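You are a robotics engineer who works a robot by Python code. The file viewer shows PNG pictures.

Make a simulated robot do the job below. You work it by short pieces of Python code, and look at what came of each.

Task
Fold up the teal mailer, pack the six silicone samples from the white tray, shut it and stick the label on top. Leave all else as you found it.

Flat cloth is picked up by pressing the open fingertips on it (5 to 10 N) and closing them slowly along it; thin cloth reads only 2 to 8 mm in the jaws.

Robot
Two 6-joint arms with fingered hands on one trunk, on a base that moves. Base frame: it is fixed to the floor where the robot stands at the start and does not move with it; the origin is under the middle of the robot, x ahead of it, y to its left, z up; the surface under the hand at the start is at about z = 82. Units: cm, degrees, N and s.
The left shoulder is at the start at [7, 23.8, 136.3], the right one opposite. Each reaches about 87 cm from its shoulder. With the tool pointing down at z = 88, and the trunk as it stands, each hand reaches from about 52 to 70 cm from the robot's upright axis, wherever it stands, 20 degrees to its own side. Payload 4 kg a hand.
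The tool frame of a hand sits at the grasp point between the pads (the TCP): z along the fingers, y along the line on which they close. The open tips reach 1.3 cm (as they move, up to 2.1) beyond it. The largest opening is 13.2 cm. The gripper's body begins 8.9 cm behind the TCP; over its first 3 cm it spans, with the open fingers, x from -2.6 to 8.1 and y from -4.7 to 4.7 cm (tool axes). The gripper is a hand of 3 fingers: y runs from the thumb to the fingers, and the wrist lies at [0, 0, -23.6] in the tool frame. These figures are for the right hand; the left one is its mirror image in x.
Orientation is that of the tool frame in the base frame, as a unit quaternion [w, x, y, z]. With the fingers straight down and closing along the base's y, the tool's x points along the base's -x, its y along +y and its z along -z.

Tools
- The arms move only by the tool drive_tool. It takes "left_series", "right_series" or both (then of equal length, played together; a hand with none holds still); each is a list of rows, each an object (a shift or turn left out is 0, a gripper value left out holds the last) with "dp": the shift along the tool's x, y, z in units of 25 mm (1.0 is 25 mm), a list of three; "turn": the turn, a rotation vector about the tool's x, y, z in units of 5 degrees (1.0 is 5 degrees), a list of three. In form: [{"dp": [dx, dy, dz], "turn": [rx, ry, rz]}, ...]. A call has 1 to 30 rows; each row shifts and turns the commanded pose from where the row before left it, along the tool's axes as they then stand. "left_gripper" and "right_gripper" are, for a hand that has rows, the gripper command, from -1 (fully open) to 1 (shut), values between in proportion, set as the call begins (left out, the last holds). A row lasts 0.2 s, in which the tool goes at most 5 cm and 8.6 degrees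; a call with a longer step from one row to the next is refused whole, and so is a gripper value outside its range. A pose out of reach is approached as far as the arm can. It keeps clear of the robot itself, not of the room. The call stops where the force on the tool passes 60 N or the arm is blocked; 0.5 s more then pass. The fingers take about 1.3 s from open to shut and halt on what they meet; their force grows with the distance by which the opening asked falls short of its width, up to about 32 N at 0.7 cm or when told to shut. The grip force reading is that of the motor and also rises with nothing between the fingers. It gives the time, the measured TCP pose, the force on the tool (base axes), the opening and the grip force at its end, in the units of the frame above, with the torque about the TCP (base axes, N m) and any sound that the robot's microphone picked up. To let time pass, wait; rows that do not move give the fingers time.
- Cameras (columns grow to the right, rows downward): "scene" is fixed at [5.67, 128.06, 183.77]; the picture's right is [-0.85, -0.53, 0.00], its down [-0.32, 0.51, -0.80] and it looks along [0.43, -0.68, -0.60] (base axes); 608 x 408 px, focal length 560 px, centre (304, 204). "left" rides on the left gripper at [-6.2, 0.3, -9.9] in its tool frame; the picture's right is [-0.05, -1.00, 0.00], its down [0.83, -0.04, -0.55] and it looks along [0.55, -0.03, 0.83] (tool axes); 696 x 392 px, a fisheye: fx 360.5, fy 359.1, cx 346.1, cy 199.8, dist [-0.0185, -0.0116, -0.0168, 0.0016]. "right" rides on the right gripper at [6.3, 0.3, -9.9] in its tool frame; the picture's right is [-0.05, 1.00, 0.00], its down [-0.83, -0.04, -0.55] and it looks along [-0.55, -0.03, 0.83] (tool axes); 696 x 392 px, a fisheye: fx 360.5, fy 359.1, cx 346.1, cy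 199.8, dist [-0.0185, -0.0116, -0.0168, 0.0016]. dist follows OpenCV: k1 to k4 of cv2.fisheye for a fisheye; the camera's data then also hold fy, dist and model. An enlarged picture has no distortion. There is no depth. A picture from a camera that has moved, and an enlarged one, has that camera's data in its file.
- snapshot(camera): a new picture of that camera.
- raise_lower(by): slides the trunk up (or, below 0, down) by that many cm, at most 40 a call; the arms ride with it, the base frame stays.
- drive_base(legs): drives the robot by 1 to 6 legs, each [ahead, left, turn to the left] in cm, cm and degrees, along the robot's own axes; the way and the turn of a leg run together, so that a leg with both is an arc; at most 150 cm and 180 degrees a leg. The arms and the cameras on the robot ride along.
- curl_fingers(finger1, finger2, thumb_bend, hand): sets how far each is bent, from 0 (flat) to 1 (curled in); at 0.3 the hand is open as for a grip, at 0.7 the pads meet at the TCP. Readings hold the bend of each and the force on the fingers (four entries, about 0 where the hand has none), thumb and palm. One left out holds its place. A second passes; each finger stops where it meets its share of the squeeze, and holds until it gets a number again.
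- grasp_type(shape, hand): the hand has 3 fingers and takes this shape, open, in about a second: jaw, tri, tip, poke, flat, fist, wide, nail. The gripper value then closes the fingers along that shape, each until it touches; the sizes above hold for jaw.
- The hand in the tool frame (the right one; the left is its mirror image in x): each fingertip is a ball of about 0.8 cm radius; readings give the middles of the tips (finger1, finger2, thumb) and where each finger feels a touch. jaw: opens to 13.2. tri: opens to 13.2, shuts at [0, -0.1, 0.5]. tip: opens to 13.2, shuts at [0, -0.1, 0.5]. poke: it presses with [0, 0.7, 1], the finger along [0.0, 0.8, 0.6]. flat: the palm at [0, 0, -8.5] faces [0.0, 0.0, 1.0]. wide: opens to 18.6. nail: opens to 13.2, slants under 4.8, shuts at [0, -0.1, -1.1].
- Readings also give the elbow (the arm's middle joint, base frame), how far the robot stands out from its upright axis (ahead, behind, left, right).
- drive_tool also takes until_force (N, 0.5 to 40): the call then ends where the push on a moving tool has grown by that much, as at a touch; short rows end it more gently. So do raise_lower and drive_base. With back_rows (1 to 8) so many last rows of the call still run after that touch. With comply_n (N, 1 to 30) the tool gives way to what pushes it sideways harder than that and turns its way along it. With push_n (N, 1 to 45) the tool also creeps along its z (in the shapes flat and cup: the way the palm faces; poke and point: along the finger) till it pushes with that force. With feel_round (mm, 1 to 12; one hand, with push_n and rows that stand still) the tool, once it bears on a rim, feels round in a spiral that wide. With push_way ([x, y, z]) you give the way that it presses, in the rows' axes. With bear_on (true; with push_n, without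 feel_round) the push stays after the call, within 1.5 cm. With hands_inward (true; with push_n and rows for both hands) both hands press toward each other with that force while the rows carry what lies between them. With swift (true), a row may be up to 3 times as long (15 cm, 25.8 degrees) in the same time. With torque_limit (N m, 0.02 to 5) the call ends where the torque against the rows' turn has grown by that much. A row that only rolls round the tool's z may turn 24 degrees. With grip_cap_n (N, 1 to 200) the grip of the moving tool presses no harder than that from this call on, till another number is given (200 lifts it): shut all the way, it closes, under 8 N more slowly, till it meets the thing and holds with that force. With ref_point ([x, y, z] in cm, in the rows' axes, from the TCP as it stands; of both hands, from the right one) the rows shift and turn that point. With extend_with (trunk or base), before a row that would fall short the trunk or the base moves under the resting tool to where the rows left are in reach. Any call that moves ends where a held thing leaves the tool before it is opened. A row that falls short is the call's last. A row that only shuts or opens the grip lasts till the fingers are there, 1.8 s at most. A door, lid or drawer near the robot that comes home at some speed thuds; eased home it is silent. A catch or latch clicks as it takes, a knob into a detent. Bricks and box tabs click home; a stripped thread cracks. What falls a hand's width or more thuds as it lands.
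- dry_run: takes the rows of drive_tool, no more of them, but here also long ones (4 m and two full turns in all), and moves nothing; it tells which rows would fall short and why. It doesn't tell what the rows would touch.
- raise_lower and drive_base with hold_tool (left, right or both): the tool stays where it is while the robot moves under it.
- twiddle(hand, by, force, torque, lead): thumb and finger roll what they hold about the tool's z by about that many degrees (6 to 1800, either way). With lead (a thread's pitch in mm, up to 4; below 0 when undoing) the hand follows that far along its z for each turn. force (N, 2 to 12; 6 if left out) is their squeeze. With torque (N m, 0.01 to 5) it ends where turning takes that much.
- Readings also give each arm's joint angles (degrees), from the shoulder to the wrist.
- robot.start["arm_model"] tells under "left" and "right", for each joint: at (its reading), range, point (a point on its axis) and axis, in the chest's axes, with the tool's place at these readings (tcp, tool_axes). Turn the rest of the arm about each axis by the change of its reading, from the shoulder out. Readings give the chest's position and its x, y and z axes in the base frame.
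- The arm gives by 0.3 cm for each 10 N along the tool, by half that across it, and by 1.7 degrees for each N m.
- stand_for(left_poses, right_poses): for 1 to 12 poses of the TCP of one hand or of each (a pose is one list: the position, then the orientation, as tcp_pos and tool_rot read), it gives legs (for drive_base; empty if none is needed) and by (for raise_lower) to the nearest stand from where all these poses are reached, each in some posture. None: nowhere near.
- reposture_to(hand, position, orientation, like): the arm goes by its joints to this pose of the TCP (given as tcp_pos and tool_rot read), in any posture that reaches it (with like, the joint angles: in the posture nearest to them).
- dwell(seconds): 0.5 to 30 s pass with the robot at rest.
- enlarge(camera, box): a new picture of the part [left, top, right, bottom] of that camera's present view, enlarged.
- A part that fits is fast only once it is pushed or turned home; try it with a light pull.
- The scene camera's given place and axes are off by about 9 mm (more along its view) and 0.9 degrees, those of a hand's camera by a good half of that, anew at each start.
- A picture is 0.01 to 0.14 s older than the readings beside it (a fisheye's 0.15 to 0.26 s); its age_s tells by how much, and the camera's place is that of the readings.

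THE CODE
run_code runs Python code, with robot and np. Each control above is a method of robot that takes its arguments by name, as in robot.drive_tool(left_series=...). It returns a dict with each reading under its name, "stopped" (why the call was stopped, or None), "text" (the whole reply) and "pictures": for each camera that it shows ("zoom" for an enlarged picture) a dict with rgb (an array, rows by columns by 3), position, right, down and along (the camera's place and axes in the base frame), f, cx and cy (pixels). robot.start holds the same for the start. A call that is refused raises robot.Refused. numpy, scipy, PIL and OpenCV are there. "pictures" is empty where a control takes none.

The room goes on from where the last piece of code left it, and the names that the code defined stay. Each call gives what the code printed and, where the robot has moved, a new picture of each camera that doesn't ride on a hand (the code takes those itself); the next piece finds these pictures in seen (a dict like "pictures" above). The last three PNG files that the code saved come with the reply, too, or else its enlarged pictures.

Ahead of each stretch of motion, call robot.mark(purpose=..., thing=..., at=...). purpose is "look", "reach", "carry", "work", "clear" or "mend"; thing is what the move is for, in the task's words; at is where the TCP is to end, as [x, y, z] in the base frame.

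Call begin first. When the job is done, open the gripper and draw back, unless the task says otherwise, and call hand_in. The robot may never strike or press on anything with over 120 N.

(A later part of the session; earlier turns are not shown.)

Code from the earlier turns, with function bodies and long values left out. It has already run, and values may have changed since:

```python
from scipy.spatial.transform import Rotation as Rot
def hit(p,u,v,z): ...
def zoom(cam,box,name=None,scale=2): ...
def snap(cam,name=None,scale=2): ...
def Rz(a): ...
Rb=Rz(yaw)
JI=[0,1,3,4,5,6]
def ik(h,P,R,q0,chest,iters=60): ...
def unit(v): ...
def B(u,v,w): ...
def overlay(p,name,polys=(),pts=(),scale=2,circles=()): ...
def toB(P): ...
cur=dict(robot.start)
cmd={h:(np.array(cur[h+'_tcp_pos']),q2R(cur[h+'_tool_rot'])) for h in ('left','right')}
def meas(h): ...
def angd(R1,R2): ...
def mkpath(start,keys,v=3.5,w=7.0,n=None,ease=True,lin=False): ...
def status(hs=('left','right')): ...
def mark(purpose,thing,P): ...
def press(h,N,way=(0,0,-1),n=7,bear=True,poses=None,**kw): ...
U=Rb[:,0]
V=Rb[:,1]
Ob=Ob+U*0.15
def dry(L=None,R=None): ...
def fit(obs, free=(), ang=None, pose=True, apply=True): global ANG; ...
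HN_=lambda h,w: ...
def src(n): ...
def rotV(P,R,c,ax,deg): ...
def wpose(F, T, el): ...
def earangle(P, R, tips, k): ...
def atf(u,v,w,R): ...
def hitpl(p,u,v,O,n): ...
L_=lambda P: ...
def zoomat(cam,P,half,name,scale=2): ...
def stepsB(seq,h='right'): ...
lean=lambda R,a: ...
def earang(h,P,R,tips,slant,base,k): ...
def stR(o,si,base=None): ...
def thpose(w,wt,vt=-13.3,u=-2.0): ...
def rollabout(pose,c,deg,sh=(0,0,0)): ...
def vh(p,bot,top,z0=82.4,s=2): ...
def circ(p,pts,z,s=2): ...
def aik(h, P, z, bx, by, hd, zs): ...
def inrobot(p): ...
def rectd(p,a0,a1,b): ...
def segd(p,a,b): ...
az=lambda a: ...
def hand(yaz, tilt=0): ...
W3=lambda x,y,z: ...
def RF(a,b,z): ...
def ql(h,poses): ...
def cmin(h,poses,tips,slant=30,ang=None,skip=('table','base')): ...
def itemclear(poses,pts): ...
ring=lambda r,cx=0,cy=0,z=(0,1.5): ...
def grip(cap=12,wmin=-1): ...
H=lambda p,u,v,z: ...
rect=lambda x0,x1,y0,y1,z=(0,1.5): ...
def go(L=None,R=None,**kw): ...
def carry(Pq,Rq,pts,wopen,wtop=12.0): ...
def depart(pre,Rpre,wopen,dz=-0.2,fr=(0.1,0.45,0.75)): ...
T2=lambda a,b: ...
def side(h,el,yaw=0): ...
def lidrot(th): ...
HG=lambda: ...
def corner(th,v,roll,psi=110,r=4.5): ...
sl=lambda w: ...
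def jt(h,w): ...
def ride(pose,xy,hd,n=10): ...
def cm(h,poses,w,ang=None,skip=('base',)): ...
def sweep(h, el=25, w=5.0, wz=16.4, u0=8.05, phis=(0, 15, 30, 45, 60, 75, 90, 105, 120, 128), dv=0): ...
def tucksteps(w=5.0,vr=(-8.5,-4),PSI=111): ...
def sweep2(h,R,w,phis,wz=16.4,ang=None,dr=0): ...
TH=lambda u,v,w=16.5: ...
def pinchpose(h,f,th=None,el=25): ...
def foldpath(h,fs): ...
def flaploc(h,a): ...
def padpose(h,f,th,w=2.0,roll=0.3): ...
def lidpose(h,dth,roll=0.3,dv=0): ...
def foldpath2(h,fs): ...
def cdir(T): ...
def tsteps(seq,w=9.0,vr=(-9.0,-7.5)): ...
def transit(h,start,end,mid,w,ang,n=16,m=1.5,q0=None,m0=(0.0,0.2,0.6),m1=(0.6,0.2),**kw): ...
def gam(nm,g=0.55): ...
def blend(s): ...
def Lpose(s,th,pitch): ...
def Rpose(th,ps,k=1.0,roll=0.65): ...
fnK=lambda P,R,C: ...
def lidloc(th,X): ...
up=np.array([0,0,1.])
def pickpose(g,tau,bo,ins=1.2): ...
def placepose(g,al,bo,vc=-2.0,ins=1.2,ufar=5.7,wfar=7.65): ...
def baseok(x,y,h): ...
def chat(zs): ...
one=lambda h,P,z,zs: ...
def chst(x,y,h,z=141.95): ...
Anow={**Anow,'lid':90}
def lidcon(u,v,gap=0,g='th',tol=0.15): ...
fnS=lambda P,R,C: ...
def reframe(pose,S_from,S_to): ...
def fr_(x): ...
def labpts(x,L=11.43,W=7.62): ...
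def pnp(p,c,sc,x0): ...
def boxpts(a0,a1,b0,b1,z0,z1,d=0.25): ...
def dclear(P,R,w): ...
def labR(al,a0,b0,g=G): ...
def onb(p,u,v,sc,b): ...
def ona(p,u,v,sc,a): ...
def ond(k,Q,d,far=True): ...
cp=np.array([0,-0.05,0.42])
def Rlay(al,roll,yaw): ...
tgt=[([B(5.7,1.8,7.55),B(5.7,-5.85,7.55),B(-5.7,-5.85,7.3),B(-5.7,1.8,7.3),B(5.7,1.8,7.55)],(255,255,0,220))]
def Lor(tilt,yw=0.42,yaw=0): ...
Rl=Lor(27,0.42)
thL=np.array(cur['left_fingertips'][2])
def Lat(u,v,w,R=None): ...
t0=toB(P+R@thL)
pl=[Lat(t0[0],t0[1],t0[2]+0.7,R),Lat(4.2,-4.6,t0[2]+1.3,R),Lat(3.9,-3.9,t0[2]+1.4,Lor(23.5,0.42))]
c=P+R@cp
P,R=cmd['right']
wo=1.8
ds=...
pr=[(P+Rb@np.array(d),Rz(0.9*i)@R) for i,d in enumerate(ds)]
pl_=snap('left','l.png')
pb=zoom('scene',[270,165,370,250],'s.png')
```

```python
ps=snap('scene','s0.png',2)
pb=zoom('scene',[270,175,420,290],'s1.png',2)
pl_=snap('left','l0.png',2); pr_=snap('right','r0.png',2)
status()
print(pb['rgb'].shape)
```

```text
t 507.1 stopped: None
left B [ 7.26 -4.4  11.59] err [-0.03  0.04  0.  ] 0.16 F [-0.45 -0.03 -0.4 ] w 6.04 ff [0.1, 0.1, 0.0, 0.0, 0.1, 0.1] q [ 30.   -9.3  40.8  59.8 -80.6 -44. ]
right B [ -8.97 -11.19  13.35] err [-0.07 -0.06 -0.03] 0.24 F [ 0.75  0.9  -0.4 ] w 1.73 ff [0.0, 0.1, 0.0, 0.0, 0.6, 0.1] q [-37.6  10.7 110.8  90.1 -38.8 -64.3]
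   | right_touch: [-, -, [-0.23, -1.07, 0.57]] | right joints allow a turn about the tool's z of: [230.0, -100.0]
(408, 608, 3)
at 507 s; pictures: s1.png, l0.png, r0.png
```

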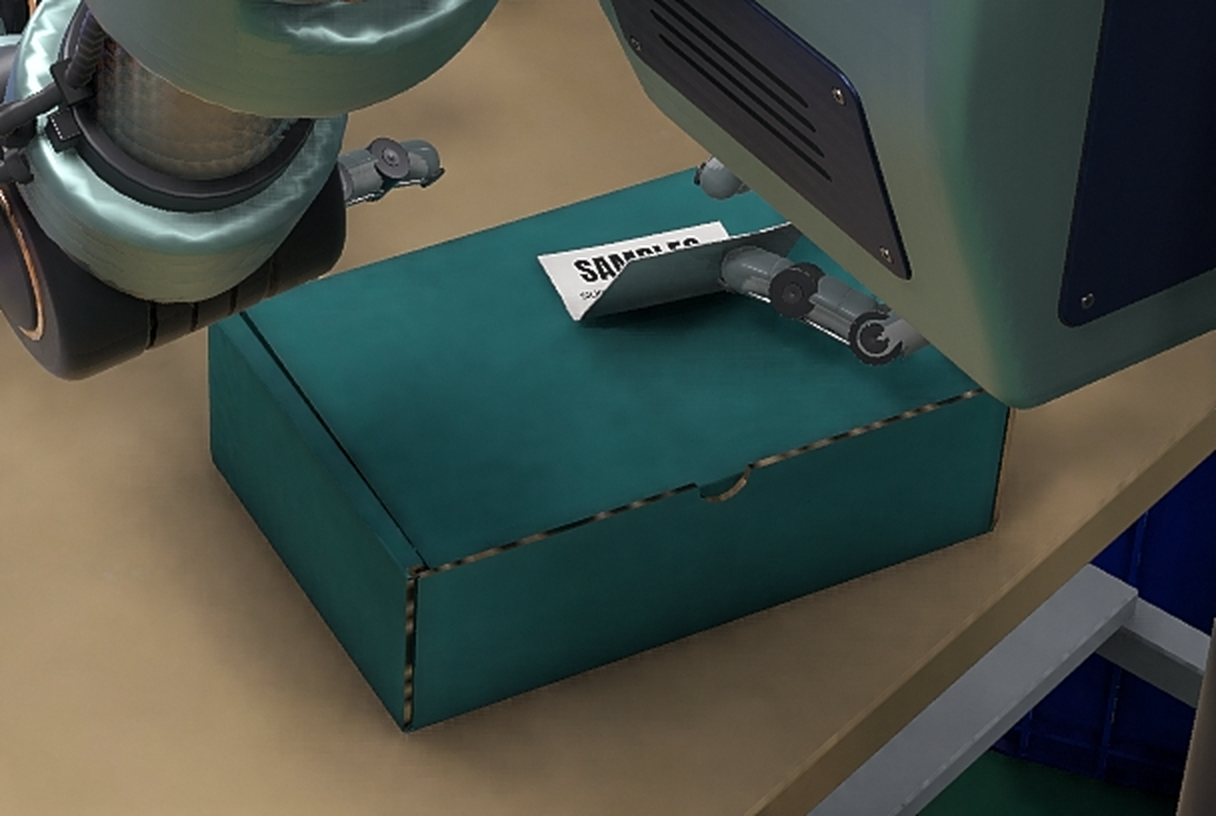

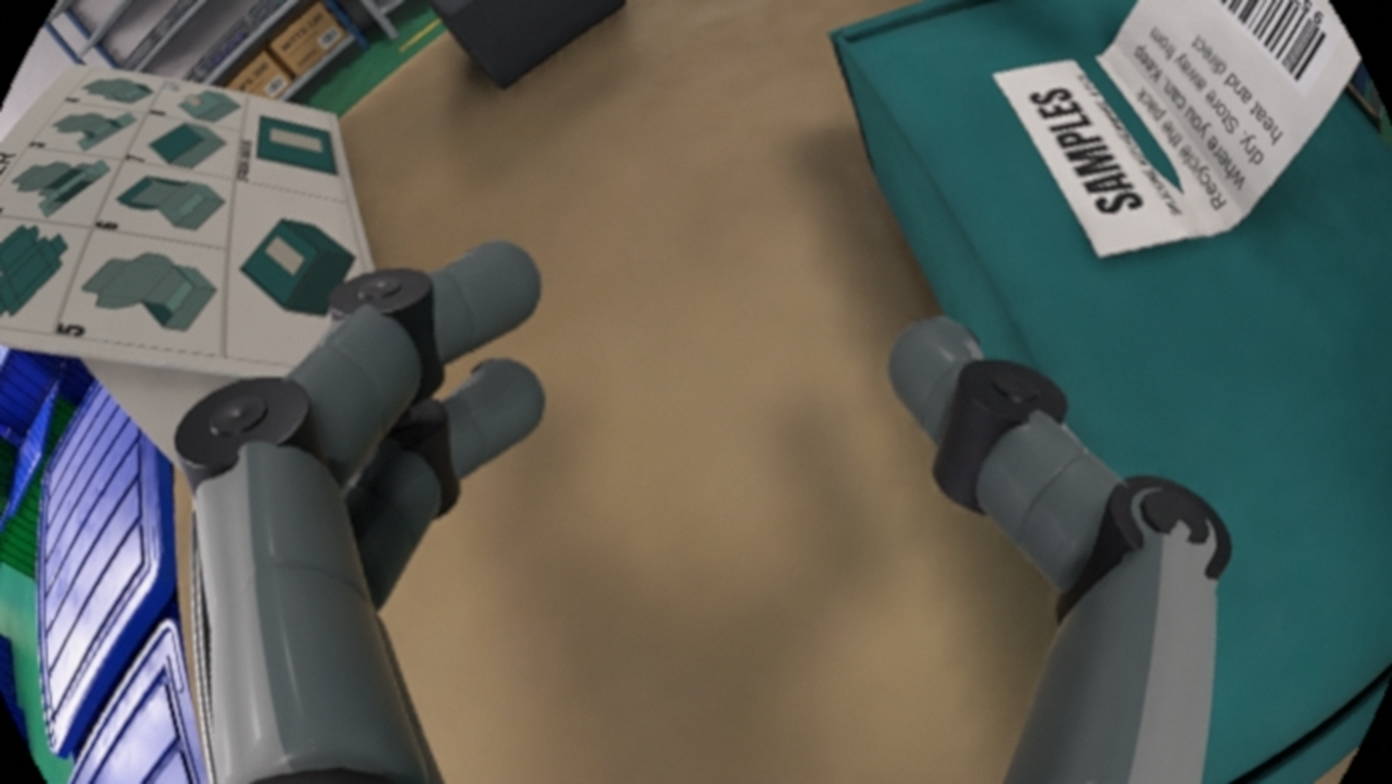

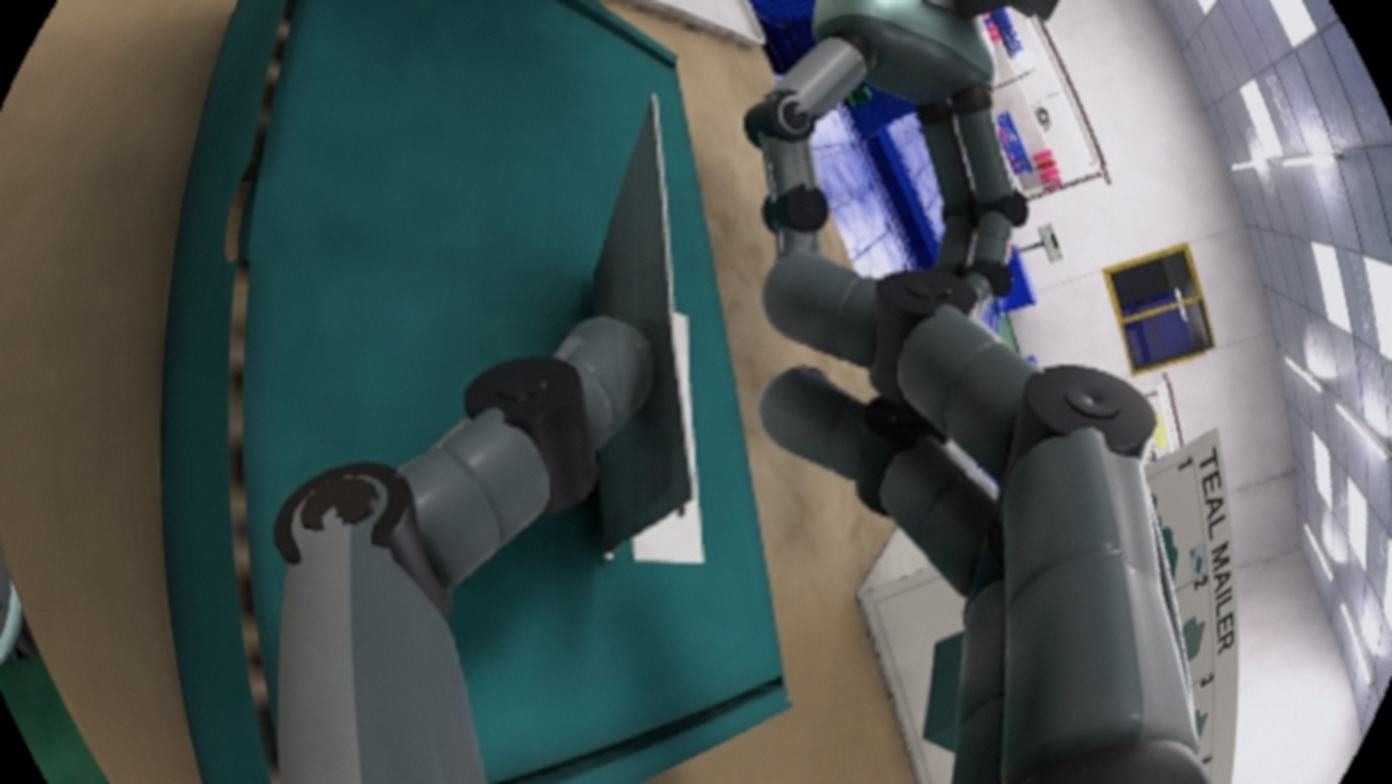

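View /workdir/runs/start0/s0.png

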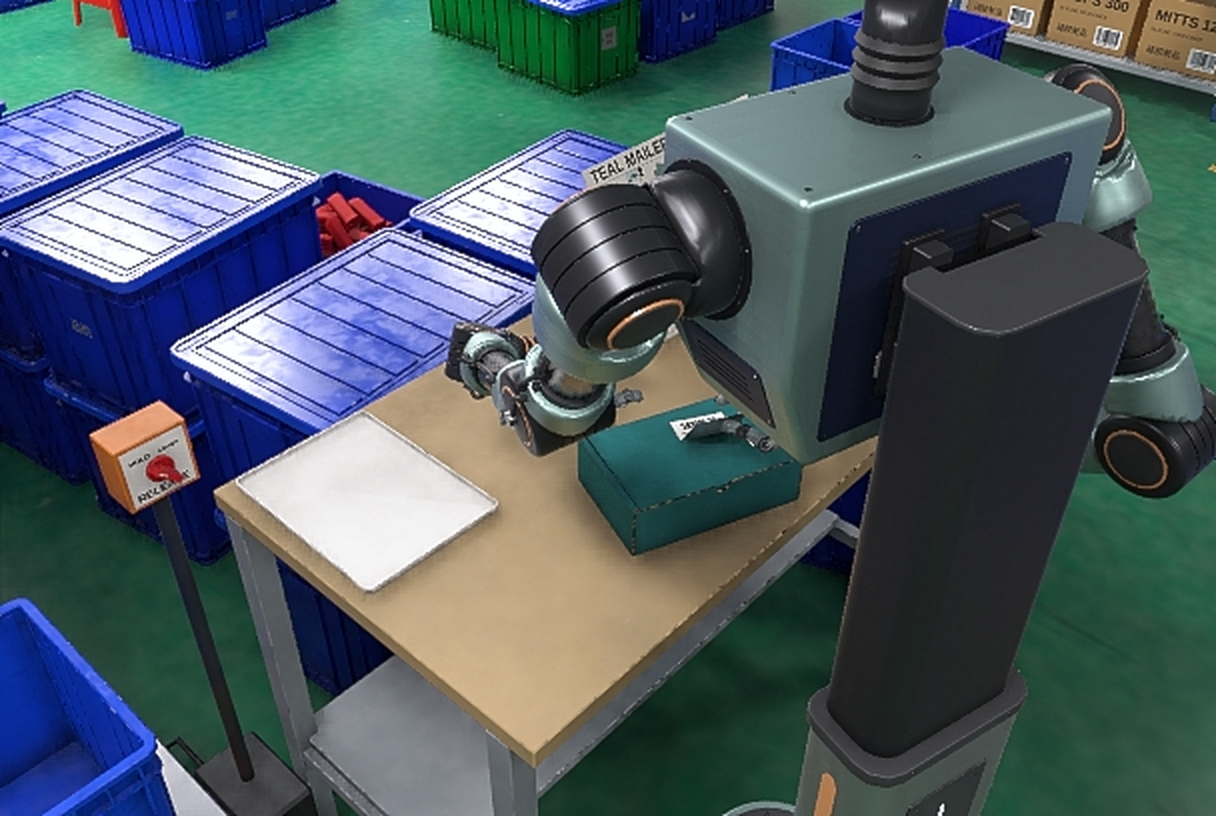

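```python
ObOld,RbOld=Ob.copy(),Rb.copy()
obs=[(pb,408,731,2,'base',-8.2,12.55,-0.1),(pb,993,528,2,'base',-8.2,-12.55,-0.1),(pb,213,460,2,'base',8.2,12.55,-0.1),(pb,413,570,2,'oL',-8.2,20.05,-0.1),
     (pl_,833,33,2,'oR',8.2,-20.05,-0.1),(pr_,677,58,2,'oL',8.2,20.05,-0.1),(pr_,791,705,2,'oR',8.2,-20.05,-0.1)]
a=fit(obs,(),ang=Anow,apply=True)
print(Ob,np.degrees(np.arctan2(U[1],U[0])))
for u in(-8.2,8.2):
    for v in (-12.55,12.55):
        P=B(u,v,0); print(u,v,P,'edge margin',P[0]-(40.9+0.158*P[1]))
status()
for h in ('left','right'):
    print(h,[ (k,cur[k]) for k in cur if k.startswith(h) and ('tip' in k or 'bend' in k)])
print('old centre in new B',toB(ObOld))
```

```text
dpose [-6.8  -6.78  0.24] {} res [0.12 0.04 0.14 0.2  0.32 0.21 0.19]
[59.14 24.92 82.12] -30.064826373621024
-8.2 -12.55 [45.76 18.17 82.12] edge margin 1.9872617316750336
-8.2 12.55 [58.33 39.89 82.12] edge margin 11.129610107226085
8.2 -12.55 [59.95  9.95 82.12] edge margin 17.478929667145096
8.2 12.55 [72.53 31.67 82.12] edge margin 26.621278042696154
t 507.1 stopped: None
left B [14.08  2.33 11.59] err [-0.03  0.04  0.  ] 0.16 F [-0.45 -0.03 -0.4 ] w 6.04 ff [0.1, 0.1, 0.0, 0.0, 0.1, 0.1] q [ 30.   -9.3  40.8  59.8 -80.6 -44. ]
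right B [-2.18 -4.39 13.35] err [-0.07 -0.06 -0.03] 0.24 F [ 0.75  0.9  -0.4 ] w 1.73 ff [0.0, 0.1, 0.0, 0.0, 0.6, 0.1] q [-37.6  10.7 110.8  90.1 -38.8 -64.3]
   | right_touch: [-, -, [-0.23, -1.07, 0.57]] | right joints allow a turn about the tool's z of: [230.0, -100.0]
left [('left_bend', [0.52, 0.52, 0.52]), ('left_fingertips', [[-1.24, 3.79, 0.47], [1.25, 3.82, 0.45], [-0.02, -4.03, 0.48]])]
right [('right_bend', [0.64, 0.65, 0.65]), ('right_fingertips', [[1.24, 1.69, 0.53], [-1.26, 1.7, 0.51], [0.06, -1.86, 0.4]])]
old centre in new B [6.83 6.75 0.  ]
at 507 s; pictures: none, as the robot has not moved
```

```python
def hb(p,u,v,w,sc=2): return toB(hit(p,u/sc,v/sc,Ob[2]+w))
print('far L scene',hb(pb,538,256,7.7),'far R scene',hb(pb,720,222,7.7),'hinge L scene',hb(pb,580,319,7.6))
print('left cam: far L',hb(pl_,1099,255,7.7),'far R',hb(pl_,993,74,7.7),'hinge L',hb(pl_,1232,229,7.6),'hinge R',hb(pl_,1096,58,7.6),'bond end L',hb(pl_,1192,239,7.65),'bond end R',hb(pl_,1074,61,7.65))
print('right cam: far R',hb(pr_,704,562,7.7),'hinge R',hb(pr_,606,556,7.6),'far L',hb(pr_,688,315,7.7))
P,R=meas('right')
print('R axes in box',(Rb.T@R).round(2))
for nme,t in (('thumb',[0.06,-1.86,0.4]),('touch',[-0.23,-1.07,0.57]),('f1',[1.24,1.69,0.53]),('f2',[-1.26,1.7,0.51]),('wrist',[0,0,-23.6])): print(nme,toB(P+R@np.array(t)))
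P,R=meas('left'); print('L axes',(Rb.T@R).round(2),'thumb',toB(P+R@thL),thL)
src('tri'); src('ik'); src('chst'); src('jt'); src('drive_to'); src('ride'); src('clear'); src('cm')
```

```text
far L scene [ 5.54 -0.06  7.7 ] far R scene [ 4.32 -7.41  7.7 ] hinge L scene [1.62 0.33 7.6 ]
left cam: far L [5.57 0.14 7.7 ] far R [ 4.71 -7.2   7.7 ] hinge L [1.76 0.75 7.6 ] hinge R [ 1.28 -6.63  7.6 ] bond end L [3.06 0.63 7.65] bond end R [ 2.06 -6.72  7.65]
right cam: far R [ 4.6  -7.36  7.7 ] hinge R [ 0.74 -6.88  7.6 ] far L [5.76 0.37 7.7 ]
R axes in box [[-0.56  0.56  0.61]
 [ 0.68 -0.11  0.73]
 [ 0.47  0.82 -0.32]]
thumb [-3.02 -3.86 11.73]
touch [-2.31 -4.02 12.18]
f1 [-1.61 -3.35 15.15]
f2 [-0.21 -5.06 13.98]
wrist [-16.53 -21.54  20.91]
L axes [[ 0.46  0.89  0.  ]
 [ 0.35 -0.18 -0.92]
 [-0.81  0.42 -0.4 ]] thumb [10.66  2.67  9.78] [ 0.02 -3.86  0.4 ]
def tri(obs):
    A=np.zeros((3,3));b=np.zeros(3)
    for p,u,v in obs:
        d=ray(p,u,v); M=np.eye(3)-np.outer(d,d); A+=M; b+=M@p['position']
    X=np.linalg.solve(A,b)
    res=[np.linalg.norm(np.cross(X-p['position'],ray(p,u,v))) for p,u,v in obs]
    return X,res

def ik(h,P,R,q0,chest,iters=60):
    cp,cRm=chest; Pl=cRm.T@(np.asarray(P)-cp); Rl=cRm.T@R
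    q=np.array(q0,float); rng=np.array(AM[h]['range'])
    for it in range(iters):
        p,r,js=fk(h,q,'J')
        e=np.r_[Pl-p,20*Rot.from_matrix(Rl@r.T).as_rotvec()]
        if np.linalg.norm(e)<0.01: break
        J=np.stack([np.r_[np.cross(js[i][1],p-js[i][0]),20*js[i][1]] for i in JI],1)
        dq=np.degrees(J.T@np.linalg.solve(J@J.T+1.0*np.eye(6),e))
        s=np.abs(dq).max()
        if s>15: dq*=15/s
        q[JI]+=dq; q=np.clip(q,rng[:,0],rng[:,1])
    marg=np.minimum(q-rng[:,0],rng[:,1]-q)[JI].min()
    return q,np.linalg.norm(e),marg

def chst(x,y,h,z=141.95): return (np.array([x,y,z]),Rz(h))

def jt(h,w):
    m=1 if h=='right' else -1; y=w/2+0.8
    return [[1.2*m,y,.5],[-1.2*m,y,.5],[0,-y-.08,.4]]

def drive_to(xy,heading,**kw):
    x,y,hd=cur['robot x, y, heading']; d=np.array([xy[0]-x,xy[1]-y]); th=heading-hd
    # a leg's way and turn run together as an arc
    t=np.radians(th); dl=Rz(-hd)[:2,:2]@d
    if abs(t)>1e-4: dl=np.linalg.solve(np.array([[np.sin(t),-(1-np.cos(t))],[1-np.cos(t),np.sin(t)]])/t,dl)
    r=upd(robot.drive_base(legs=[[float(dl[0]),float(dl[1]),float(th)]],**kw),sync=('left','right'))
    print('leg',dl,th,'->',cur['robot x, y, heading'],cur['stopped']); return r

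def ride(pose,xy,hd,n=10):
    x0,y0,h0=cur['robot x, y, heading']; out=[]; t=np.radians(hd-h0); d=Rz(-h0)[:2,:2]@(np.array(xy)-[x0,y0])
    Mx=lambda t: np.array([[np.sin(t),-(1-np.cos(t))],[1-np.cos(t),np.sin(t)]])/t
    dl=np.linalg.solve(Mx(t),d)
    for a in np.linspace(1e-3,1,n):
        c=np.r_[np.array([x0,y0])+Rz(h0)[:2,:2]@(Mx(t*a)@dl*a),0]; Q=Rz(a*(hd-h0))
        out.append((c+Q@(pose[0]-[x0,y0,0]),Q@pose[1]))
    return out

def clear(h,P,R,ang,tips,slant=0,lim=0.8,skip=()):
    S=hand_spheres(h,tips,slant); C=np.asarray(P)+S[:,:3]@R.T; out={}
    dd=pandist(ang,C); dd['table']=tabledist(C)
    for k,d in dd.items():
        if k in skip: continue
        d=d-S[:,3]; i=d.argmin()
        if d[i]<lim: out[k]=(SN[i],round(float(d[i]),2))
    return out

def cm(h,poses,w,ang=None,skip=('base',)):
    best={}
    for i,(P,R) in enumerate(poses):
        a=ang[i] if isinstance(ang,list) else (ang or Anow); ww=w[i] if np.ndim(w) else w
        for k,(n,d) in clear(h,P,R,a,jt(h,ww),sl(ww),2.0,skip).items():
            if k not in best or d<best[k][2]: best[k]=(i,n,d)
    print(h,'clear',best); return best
at 507 s; pictures: none, as the robot has not moved
```

```python
qL=np.array(cur['left_joint angles']); qR=np.array(cur['right_joint angles'])
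x0,y0,h0=cur['robot x, y, heading']; print(x0,y0,h0,[ (k,cur[k]) for k in cur if k.startswith('chest') or k.startswith('trunk')])
PR,RR=meas('right'); PL,RL=meas('left')
ch=chst(x0,y0,h0,cur['chest'][2] if 'chest' in cur else 141.95)
for dv in (-3,0,3):
    q,e,m=ik('right',PR+V*dv,RR,qR,ch); print('R dv',dv,q[JI].round(1),round(e,2))
for tilt in (15,24,30,40):
  for yw in (0.42,):
    for yaw in (0,-15,15):
      R_=Lor(tilt,yw,yaw); out=[]
      for (u,v) in ((3.6,-3.2),(3.6,-1),(4,2),(4,5),(0,2),(0,5),(-5,-2.5)):
        P_,_=Lat(u,v,8.6,R_); q,e,m=ik('left',P_,R_,qL,ch); out.append((round(q[JI][1],1),round(e,1)))
      print(tilt,yw,yaw,out)
print(angd(RL,Lor(24,0.42,0)),angd(RL,Rl))
```

```text
27.86 48.66 -24.8 [('trunk travel left (down, up)', [-86.6, 7.4]), ('chest position', [28.39, 48.38, 142.07]), ('chest axes', [[0.907, -0.4212, -0.0017], [0.4212, 0.907, 0.0005], [0.0013, -0.0012, 1.0]])]
R dv -3 [-37.   17.8 109.2  98.1 -36.6 -65.9] 0.0
R dv 0 [-36.2  10.8 110.   89.3 -39.  -63. ] 0.0
R dv 3 [-35.6   3.7 110.3  81.8 -41.6 -61.9] 0.0
15 0.42 0 [(np.float64(-13.6), np.float64(0.0)), (np.float64(-11.5), np.float64(0.0)), (np.float64(-8.4), np.float64(0.0)), (np.float64(-5.3), np.float64(0.0)), (np.float64(-8.9), np.float64(0.0)), (np.float64(-5.5), np.float64(0.0)), (np.float64(-15.1), np.float64(0.0))]
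15 0.42 -15 [(np.float64(-13.8), np.float64(1.0)), (np.float64(-11.8), np.float64(0.9)), (np.float64(-9.2), np.float64(0.8)), (np.float64(-6.5), np.float64(0.7)), (np.float64(-9.8), np.float64(0.0)), (np.float64(-6.9), np.float64(0.0)), (np.float64(-15.4), np.float64(0.0))]
15 0.42 15 [(np.float64(-15.1), np.float64(0.0)), (np.float64(-12.6), np.float64(0.0)), (np.float64(-9.0), np.float64(0.0)), (np.float64(-5.4), np.float64(0.0)), (np.float64(-9.4), np.float64(0.0)), (np.float64(-5.5), np.float64(0.0)), (np.float64(-16.4), np.float64(0.0))]
24 0.42 0 [(np.float64(-16.7), np.float64(0.0)), (np.float64(-14.3), np.float64(0.0)), (np.float64(-11.0), np.float64(0.0)), (np.float64(-7.6), np.float64(0.0)), (np.float64(-11.8), np.float64(0.0)), (np.float64(-8.0), np.float64(0.0)), (np.float64(-19.0), np.float64(0.0))]
24 0.42 -15 [(np.float64(-16.2), np.float64(0.0)), (np.float64(-14.2), np.float64(0.0)), (np.float64(-11.4), np.float64(0.0)), (np.float64(-8.6), np.float64(0.0)), (np.float64(-12.4), np.float64(0.0)), (np.float64(-9.2), np.float64(0.0)), (np.float64(-18.9), np.float64(0.0))]
24 0.42 15 [(np.float64(-18.6), np.float64(0.0)), (np.float64(-15.8), np.float64(0.0)), (np.float64(-11.9), np.float64(0.0)), (np.float64(-8.0), np.float64(0.0)), (np.float64(-12.7), np.float64(0.0)), (np.float64(-8.4), np.float64(0.0)), (np.float64(-20.9), np.float64(0.0))]
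30 0.42 0 [(np.float64(-19.2), np.float64(0.0)), (np.float64(-16.8), np.float64(0.0)), (np.float64(-13.2), np.float64(0.0)), (np.float64(-9.7), np.float64(0.0)), (np.float64(-14.4), np.float64(0.0)), (np.float64(-10.4), np.float64(0.0)), (np.float64(-22.4), np.float64(0.0))]
30 0.42 -15 [(np.float64(-18.4), np.float64(0.0)), (np.float64(-16.4), np.float64(0.0)), (np.float64(-13.4), np.float64(0.0)), (np.float64(-10.4), np.float64(0.0)), (np.float64(-14.7), np.float64(0.0)), (np.float64(-11.3), np.float64(0.0)), (np.float64(-21.8), np.float64(0.0))]
30 0.42 15 [(np.float64(-21.4), np.float64(0.0)), (np.float64(-18.6), np.float64(0.0)), (np.float64(-14.5), np.float64(0.0)), (np.float64(-10.4), np.float64(0.0)), (np.float64(-15.7), np.float64(0.0)), (np.float64(-11.1), np.float64(0.0)), (np.float64(-23.0), np.float64(1.7))]
40 0.42 0 [(np.float64(-23.0), np.float64(1.5)), (np.float64(-21.8), np.float64(0.0)), (np.float64(-18.0), np.float64(0.0)), (np.float64(-14.3), np.float64(0.0)), (np.float64(-19.9), np.float64(0.0)), (np.float64(-15.7), np.float64(0.0)), (np.float64(-23.0), np.float64(6.8))]
40 0.42 -15 [(np.float64(-23.0), np.float64(0.0)), (np.float64(-20.9), np.float64(0.0)), (np.float64(-17.7), np.float64(0.0)), (np.float64(-14.5), np.float64(0.0)), (np.float64(-19.6), np.float64(0.0)), (np.float64(-16.0), np.float64(0.0)), (np.float64(-23.0), np.float64(5.7))]
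40 0.42 15 [(np.float64(-23.0), np.float64(4.5)), (np.float64(-23.0), np.float64(1.3)), (np.float64(-19.8), np.float64(0.0)), (np.float64(-15.5), np.float64(0.0)), (np.float64(-21.8), np.float64(0.0)), (np.float64(-17.0), np.float64(0.0)), (np.float64(-23.0), np.float64(9.3))]
0.5769049304704266 3.630687155452577
at 507 s; pictures: none, as the robot has not moved
```

```python
Rl2=Lor(24,0.42,0)
pL=mkpath(cmd['left'],[Lat(6.8,3.6,9.75,Rl2),Lat(4.6,4.0,9.0,Rl2)],v=2.0)
cm('left',pL+[Lat(4.6,4,8.55,Rl2)],6.0); 
for P_,R_ in (pL[-1],Lat(4.6,4,8.5,Rl2)): print(ik('left',P_,R_,qL,ch)[0][JI].round(1))
print(dry(L=pL))
thR=np.array([0.06,-1.86,0.4])
ax=unit(U*0.991-V*0.13); bx=np.cross(up,ax)   # label axis (toward the far end) and its left
H=B(1.15,-4.4,7.6)
c0=PR+RR@thR; d0=c0-H; print('thumb centre in label frame',d0@ax,d0@bx,d0@up)
def Rpose(a,b,hh,rot,rz=0):
    R_=Rz(rz)@Rot.from_rotvec(np.radians(rot)*bx).as_matrix()@RR
    return H+ax*a+bx*b+up*hh-R_@thR,R_
for rot in (0,15,25,35):
    for hh in (2.2,1.7):
        P_,R_=Rpose(-5.6,d0@bx,hh,rot); print(rot,hh,'y',(Rb.T@R_[:,1]).round(2),'z',(Rb.T@R_[:,2]).round(2),ik('right',P_,R_,qR,ch)[0][JI].round(1),'f',[toB(P_+R_@np.array(t)).round(1) for t in jt('right',1.73)[:2]]); cm('right',[(P_,R_),Rpose(-10,d0@bx,hh,rot)],1.73)
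```

```text
left clear {'K': (1, 'thtip', 1.14), 'lid': (5, 'thtip', -0.13), 'flL': (5, 'thPIP', 1.88), 'sL': (5, 'thp', 1.93), 'iL': (5, 'thp', 1.96)}
[ 16.9  -8.7  59.4  57.9 -85.3 -39.8]
[ 17.3  -8.6  57.9  58.1 -84.7 -40.7]
True
thumb centre in label frame -4.205189585298711 -0.006984009448816295 4.125738527442778
0 2.2 y [ 0.56 -0.11  0.82] z [ 0.61  0.73 -0.32] [-37.    9.4 106.7  93.  -39.4 -69.5] f [array([-3. , -3.2, 13.2]), array([-1.7, -4.8, 12.1])]
right clear {'F': (0, 'thm', 0.39), 'lid': (0, 'thm', 0.44), 'tuck': (0, 'thm', 0.53)}
0 1.7 y [ 0.56 -0.11  0.82] z [ 0.61  0.73 -0.32] [-36.6   9.1 105.5  93.7 -39.6 -70.7] f [array([-3. , -3.2, 12.7]), array([-1.7, -4.8, 11.6])]
right clear {'F': (0, 'thm', -0.11), 'lid': (0, 'thm', -0.05), 'tuck': (0, 'thm', 0.03)}
15 2.2 y [ 0.75 -0.13  0.64] z [ 0.51  0.74 -0.44] [-34.4  11.6 110.2  76.9 -44.6 -39.7] f [array([-2.2, -3.3, 12.7]), array([-1.2, -4.9, 11.2])]
right clear {'F': (0, 'thm', 1.27), 'lid': (0, 'thDIP', 1.09), 'tuck': (0, 'thm', 1.38)}
15 1.7 y [ 0.75 -0.13  0.64] z [ 0.51  0.74 -0.44] [-34.   11.3 109.1  77.4 -44.6 -40.8] f [array([-2.2, -3.3, 12.2]), array([-1.2, -4.9, 10.7])]
right clear {'F': (0, 'thm', 0.79), 'lid': (0, 'thDIP', 0.59), 'tuck': (0, 'thm', 0.89)}
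25 2.2 y [ 0.85 -0.15  0.5 ] z [ 0.43  0.75 -0.51] [-31.4  13.  110.9  70.6 -50.6 -23.9] f [array([-1.7, -3.4, 12.3]), array([-1. , -4.9, 10.6])]
right clear {'F': (1, 'thtip', 1.39), 'lid': (0, 'thtip', 1.28), 'tuck': (1, 'thtip', 1.54)}
25 1.7 y [ 0.85 -0.15  0.5 ] z [ 0.43  0.75 -0.51] [-31.1  12.7 109.9  71.  -50.5 -24.9] f [array([-1.7, -3.4, 11.8]), array([-1. , -4.9, 10.1])]
right clear {'F': (1, 'thtip', 0.91), 'lid': (0, 'thtip', 0.78), 'tuck': (1, 'thtip', 1.06)}
35 2.2 y [ 0.93 -0.16  0.34] z [ 0.33  0.76 -0.55] [-27.8  14.  110.3  67.4 -57.7 -11.2] f [array([-1.3, -3.4, 11.8]), array([-0.9, -4.9, 10. ])]
right clear {'lid': (0, 'thtip', 1.26), 'F': (1, 'thtip', 1.37), 'tuck': (1, 'thtip', 1.52)}
35 1.7 y [ 0.93 -0.16  0.34] z [ 0.33  0.76 -0.55] [-27.5  13.7 109.2  67.6 -57.5 -12.2] f [array([-1.3, -3.4, 11.3]), array([-0.9, -4.9,  9.5])]
right clear {'F': (1, 'thtip', 0.89), 'lid': (0, 'thtip', 0.76), 'tuck': (1, 'thtip', 1.04)}
at 507 s; pictures: scene
```

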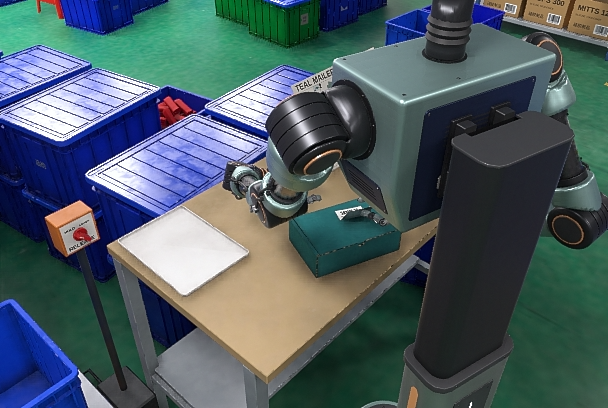

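```python
pL=mkpath(cmd['left'],[Lat(6.8,3.7,9.7,Rl2),Lat(4.8,4.2,8.8,Rl2)],v=2.0)
mark('mend','mailer: hold it down while the label comes off the thumb',pL[-1][0])
go(L=pL); status(('left',))
press('left',12,n=8,bear=True); status()
P_,R_=meas('left'); print('L thumb',toB(P_+R_@np.array(cur['left_fingertips'][2])))
pb=zoom('scene',[270,175,420,290],'s1.png',2)
snap('left'); pl_=snap('left','l0.png',2); pr_=snap('right','r0.png',2)
```

```text
t 508.5 stopped: None
left B [ 8.15  3.9  10.52] err [-0.07  0.06 -0.08] 0.54 F [-0.05  0.09  0.2 ] w 6.04 ff [0.0, 0.0, 0.0, 0.0, 0.0, 0.0] q [ 15.7  -8.5  61.2  57.8 -85.9 -40. ]
   | right_touch: [-, -, [-0.33, -1.11, 0.48]] | left joints allow a turn about the tool's z of: [130.0, -210.0]
t 508.5 stopped: None
left B [ 8.15  3.9  10.52] err [-0.07  0.06 -0.08] 0.54 F [-0.05  0.09  0.2 ] w 6.04 ff [0.0, 0.0, 0.0, 0.0, 0.0, 0.0] q [ 15.7  -8.5  61.2  57.8 -85.9 -40. ]
   | right_touch: [-, -, [-0.33, -1.11, 0.48]] | left joints allow a turn about the tool's z of: [130.0, -210.0]
t 510.5 stopped: None
left B [ 8.14  3.95 10.26] err [-0.07  0.12 -0.34] 0.79 F [-3.38  0.24 12.5 ] w 5.88 ff [0.0, 0.0, 0.1, 0.1, 12.6, 0.1] q [ 16.7  -8.3  58.7  58.6 -85.7 -40.5]
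   | left_mean force: [-2.72, 2.29, 10.34] | left_still pressing with: 12 | left_touch: [-, -, [0.55, -4.2, 1.51]] | right_mean force: [0.05, -0.06, 0.04] | left joints allow a turn about the tool's z of: [130.0, -210.0]
t 510.5 stopped: None
left B [ 8.14  3.95 10.26] err [0. 0. 0.] 0.0 F [-3.38  0.24 12.5 ] w 5.88 ff [0.0, 0.0, 0.1, 0.1, 12.6, 0.1] q [ 16.7  -8.3  58.7  58.6 -85.7 -40.5]
right B [-2.42 -4.34 13.46] err [-0.31 -0.01  0.08] 0.1 F [-0.52 -0.3   0.5 ] w 1.67 ff [0.0, 0.1, 0.0, 0.0, 0.1, 0.0] q [-37.5  10.6 110.6  90.1 -38.8 -64.3]
   | left_mean force: [-2.72, 2.29, 10.34] | left_still pressing with: 12 | left_touch: [-, -, [0.55, -4.2, 1.51]] | right_mean force: [0.05, -0.06, 0.04] | left joints allow a turn about the tool's z of: [130.0, -210.0]
L thumb [4.87 4.32 8.53]
at 511 s; pictures: scene, s1.png, l0.png, r0.png
```

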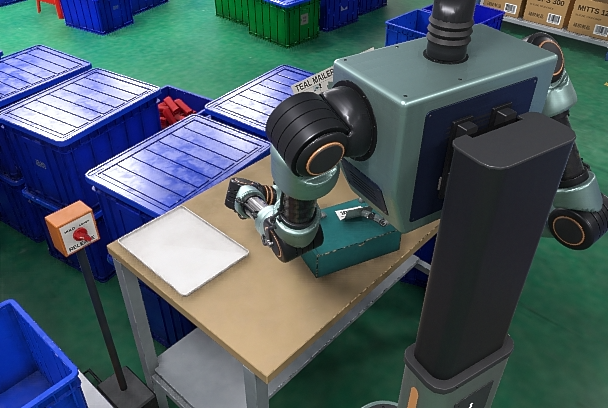

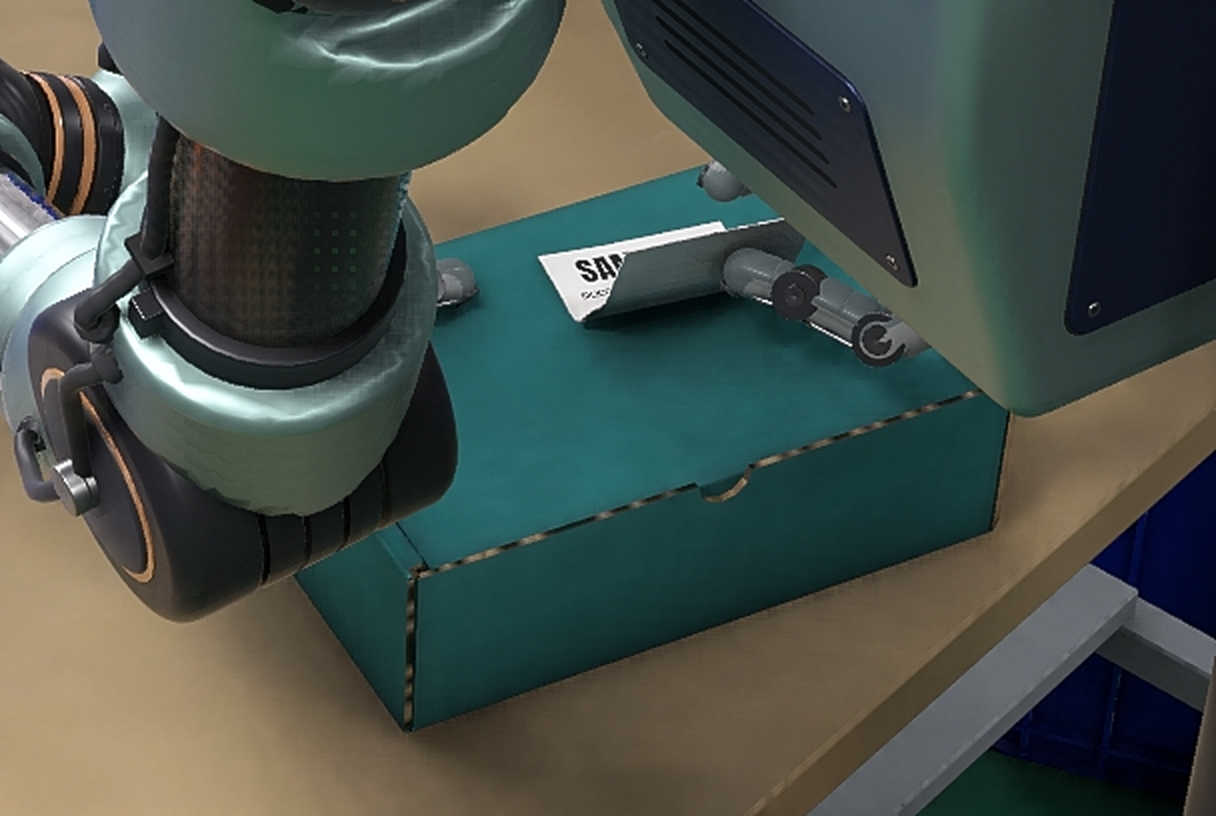

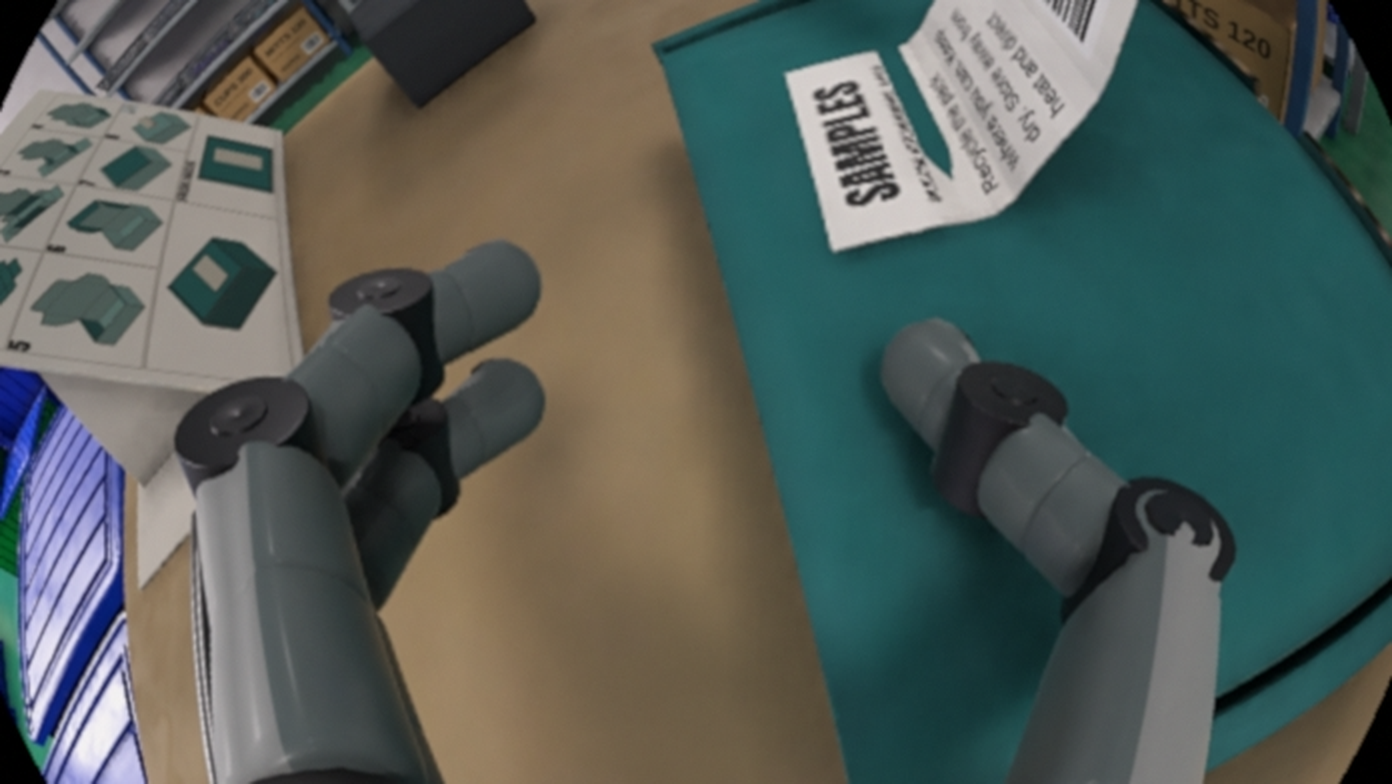

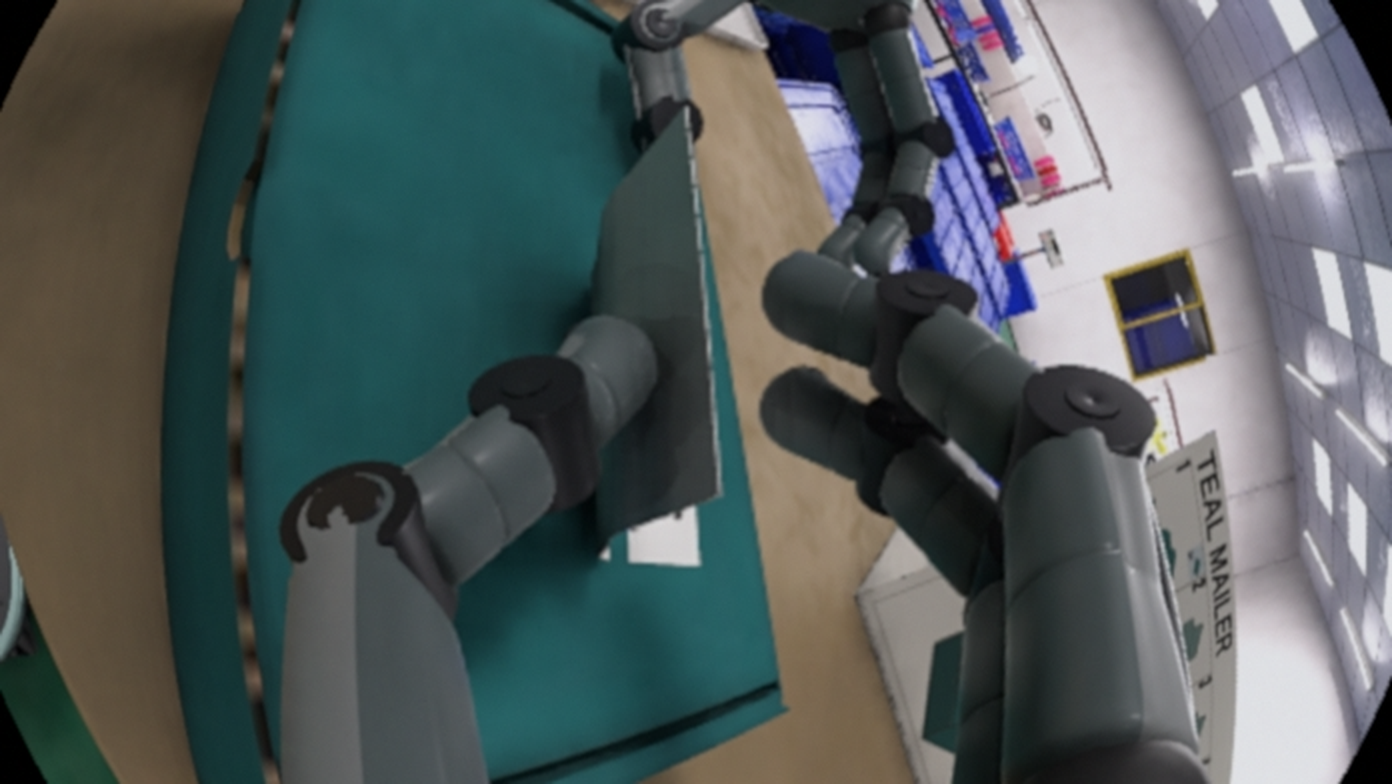

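```python
cmd['right']=meas('right'); PR,RR=meas('right'); c0=PR+RR@thR; d0=c0-H; print(d0@ax,d0@bx,d0@up); b0_=d0@bx
keys=[Rpose(-5.35,b0_,3.0,11),Rpose(-6.2,b0_,2.0,22),Rpose(-7.6,b0_,1.8,25),Rpose(-10.2,b0_,1.9,25)]
pR=mkpath(cmd['right'],keys,v=0.5,w=3.5)
print(len(pR)); cm('right',pR,1.73); print(dry(R=pR))
mark('mend','label: peel it off the right thumb',pR[-1][0])
go(R=pR,until_force=5); status()
P_,R_=meas('right'); d=P_+R_@thR-H; print('thumb',d@ax,d@bx,d@up)
pb=zoom('scene',[270,175,420,290],'s1.png',2)
snap('left'); pl_=snap('left','l0.png',2); pr_=snap('right','r0.png',2)
```

```text
-4.44850445560036 0.0214796624459954 4.234951563897056
16
right clear {'F': (11, 'thd', 0.96), 'lid': (8, 'thtip', 0.92), 'tuck': (12, 'thtip', 1.07)}
True
t 514.8 stopped: None
right B [-7.22 -3.67 10.47] err [ 0.31  0.   -0.12] 0.18 F [ 0.83 -0.44  0.1 ] w 1.67 ff [0.0, 0.0, 0.1, 0.1, 0.0, 0.1] q [-39.5  11.3 114.4  71.9 -48.  -29.3]
   | left_still pressing with: 12 | left_touch: [-, -, [0.51, -4.27, 1.37]] | right joints allow a turn about the tool's z of: [200.0, -140.0]
t 514.8 stopped: None
left B [ 8.24  3.89 10.31] err [ 0.09 -0.06  0.05] 0.15 F [-1.84  1.59 12.6 ] w 6.01 ff [0.0, 0.0, 0.1, 0.0, 12.4, 0.0] q [ 16.8  -8.3  58.8  58.5 -85.7 -40.4]
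right B [-7.22 -3.67 10.47] err [ 0.31  0.   -0.12] 0.18 F [ 0.83 -0.44  0.1 ] w 1.67 ff [0.0, 0.0, 0.1, 0.1, 0.0, 0.1] q [-39.5  11.3 114.4  71.9 -48.  -29.3]
   | left_still pressing with: 12 | left_touch: [-, -, [0.51, -4.27, 1.37]] | right joints allow a turn about the tool's z of: [200.0, -140.0]
thumb -9.885291317737524 0.06698196200371448 1.7734055451386297
at 515 s; pictures: scene, s1.png, l0.png, r0.png
```

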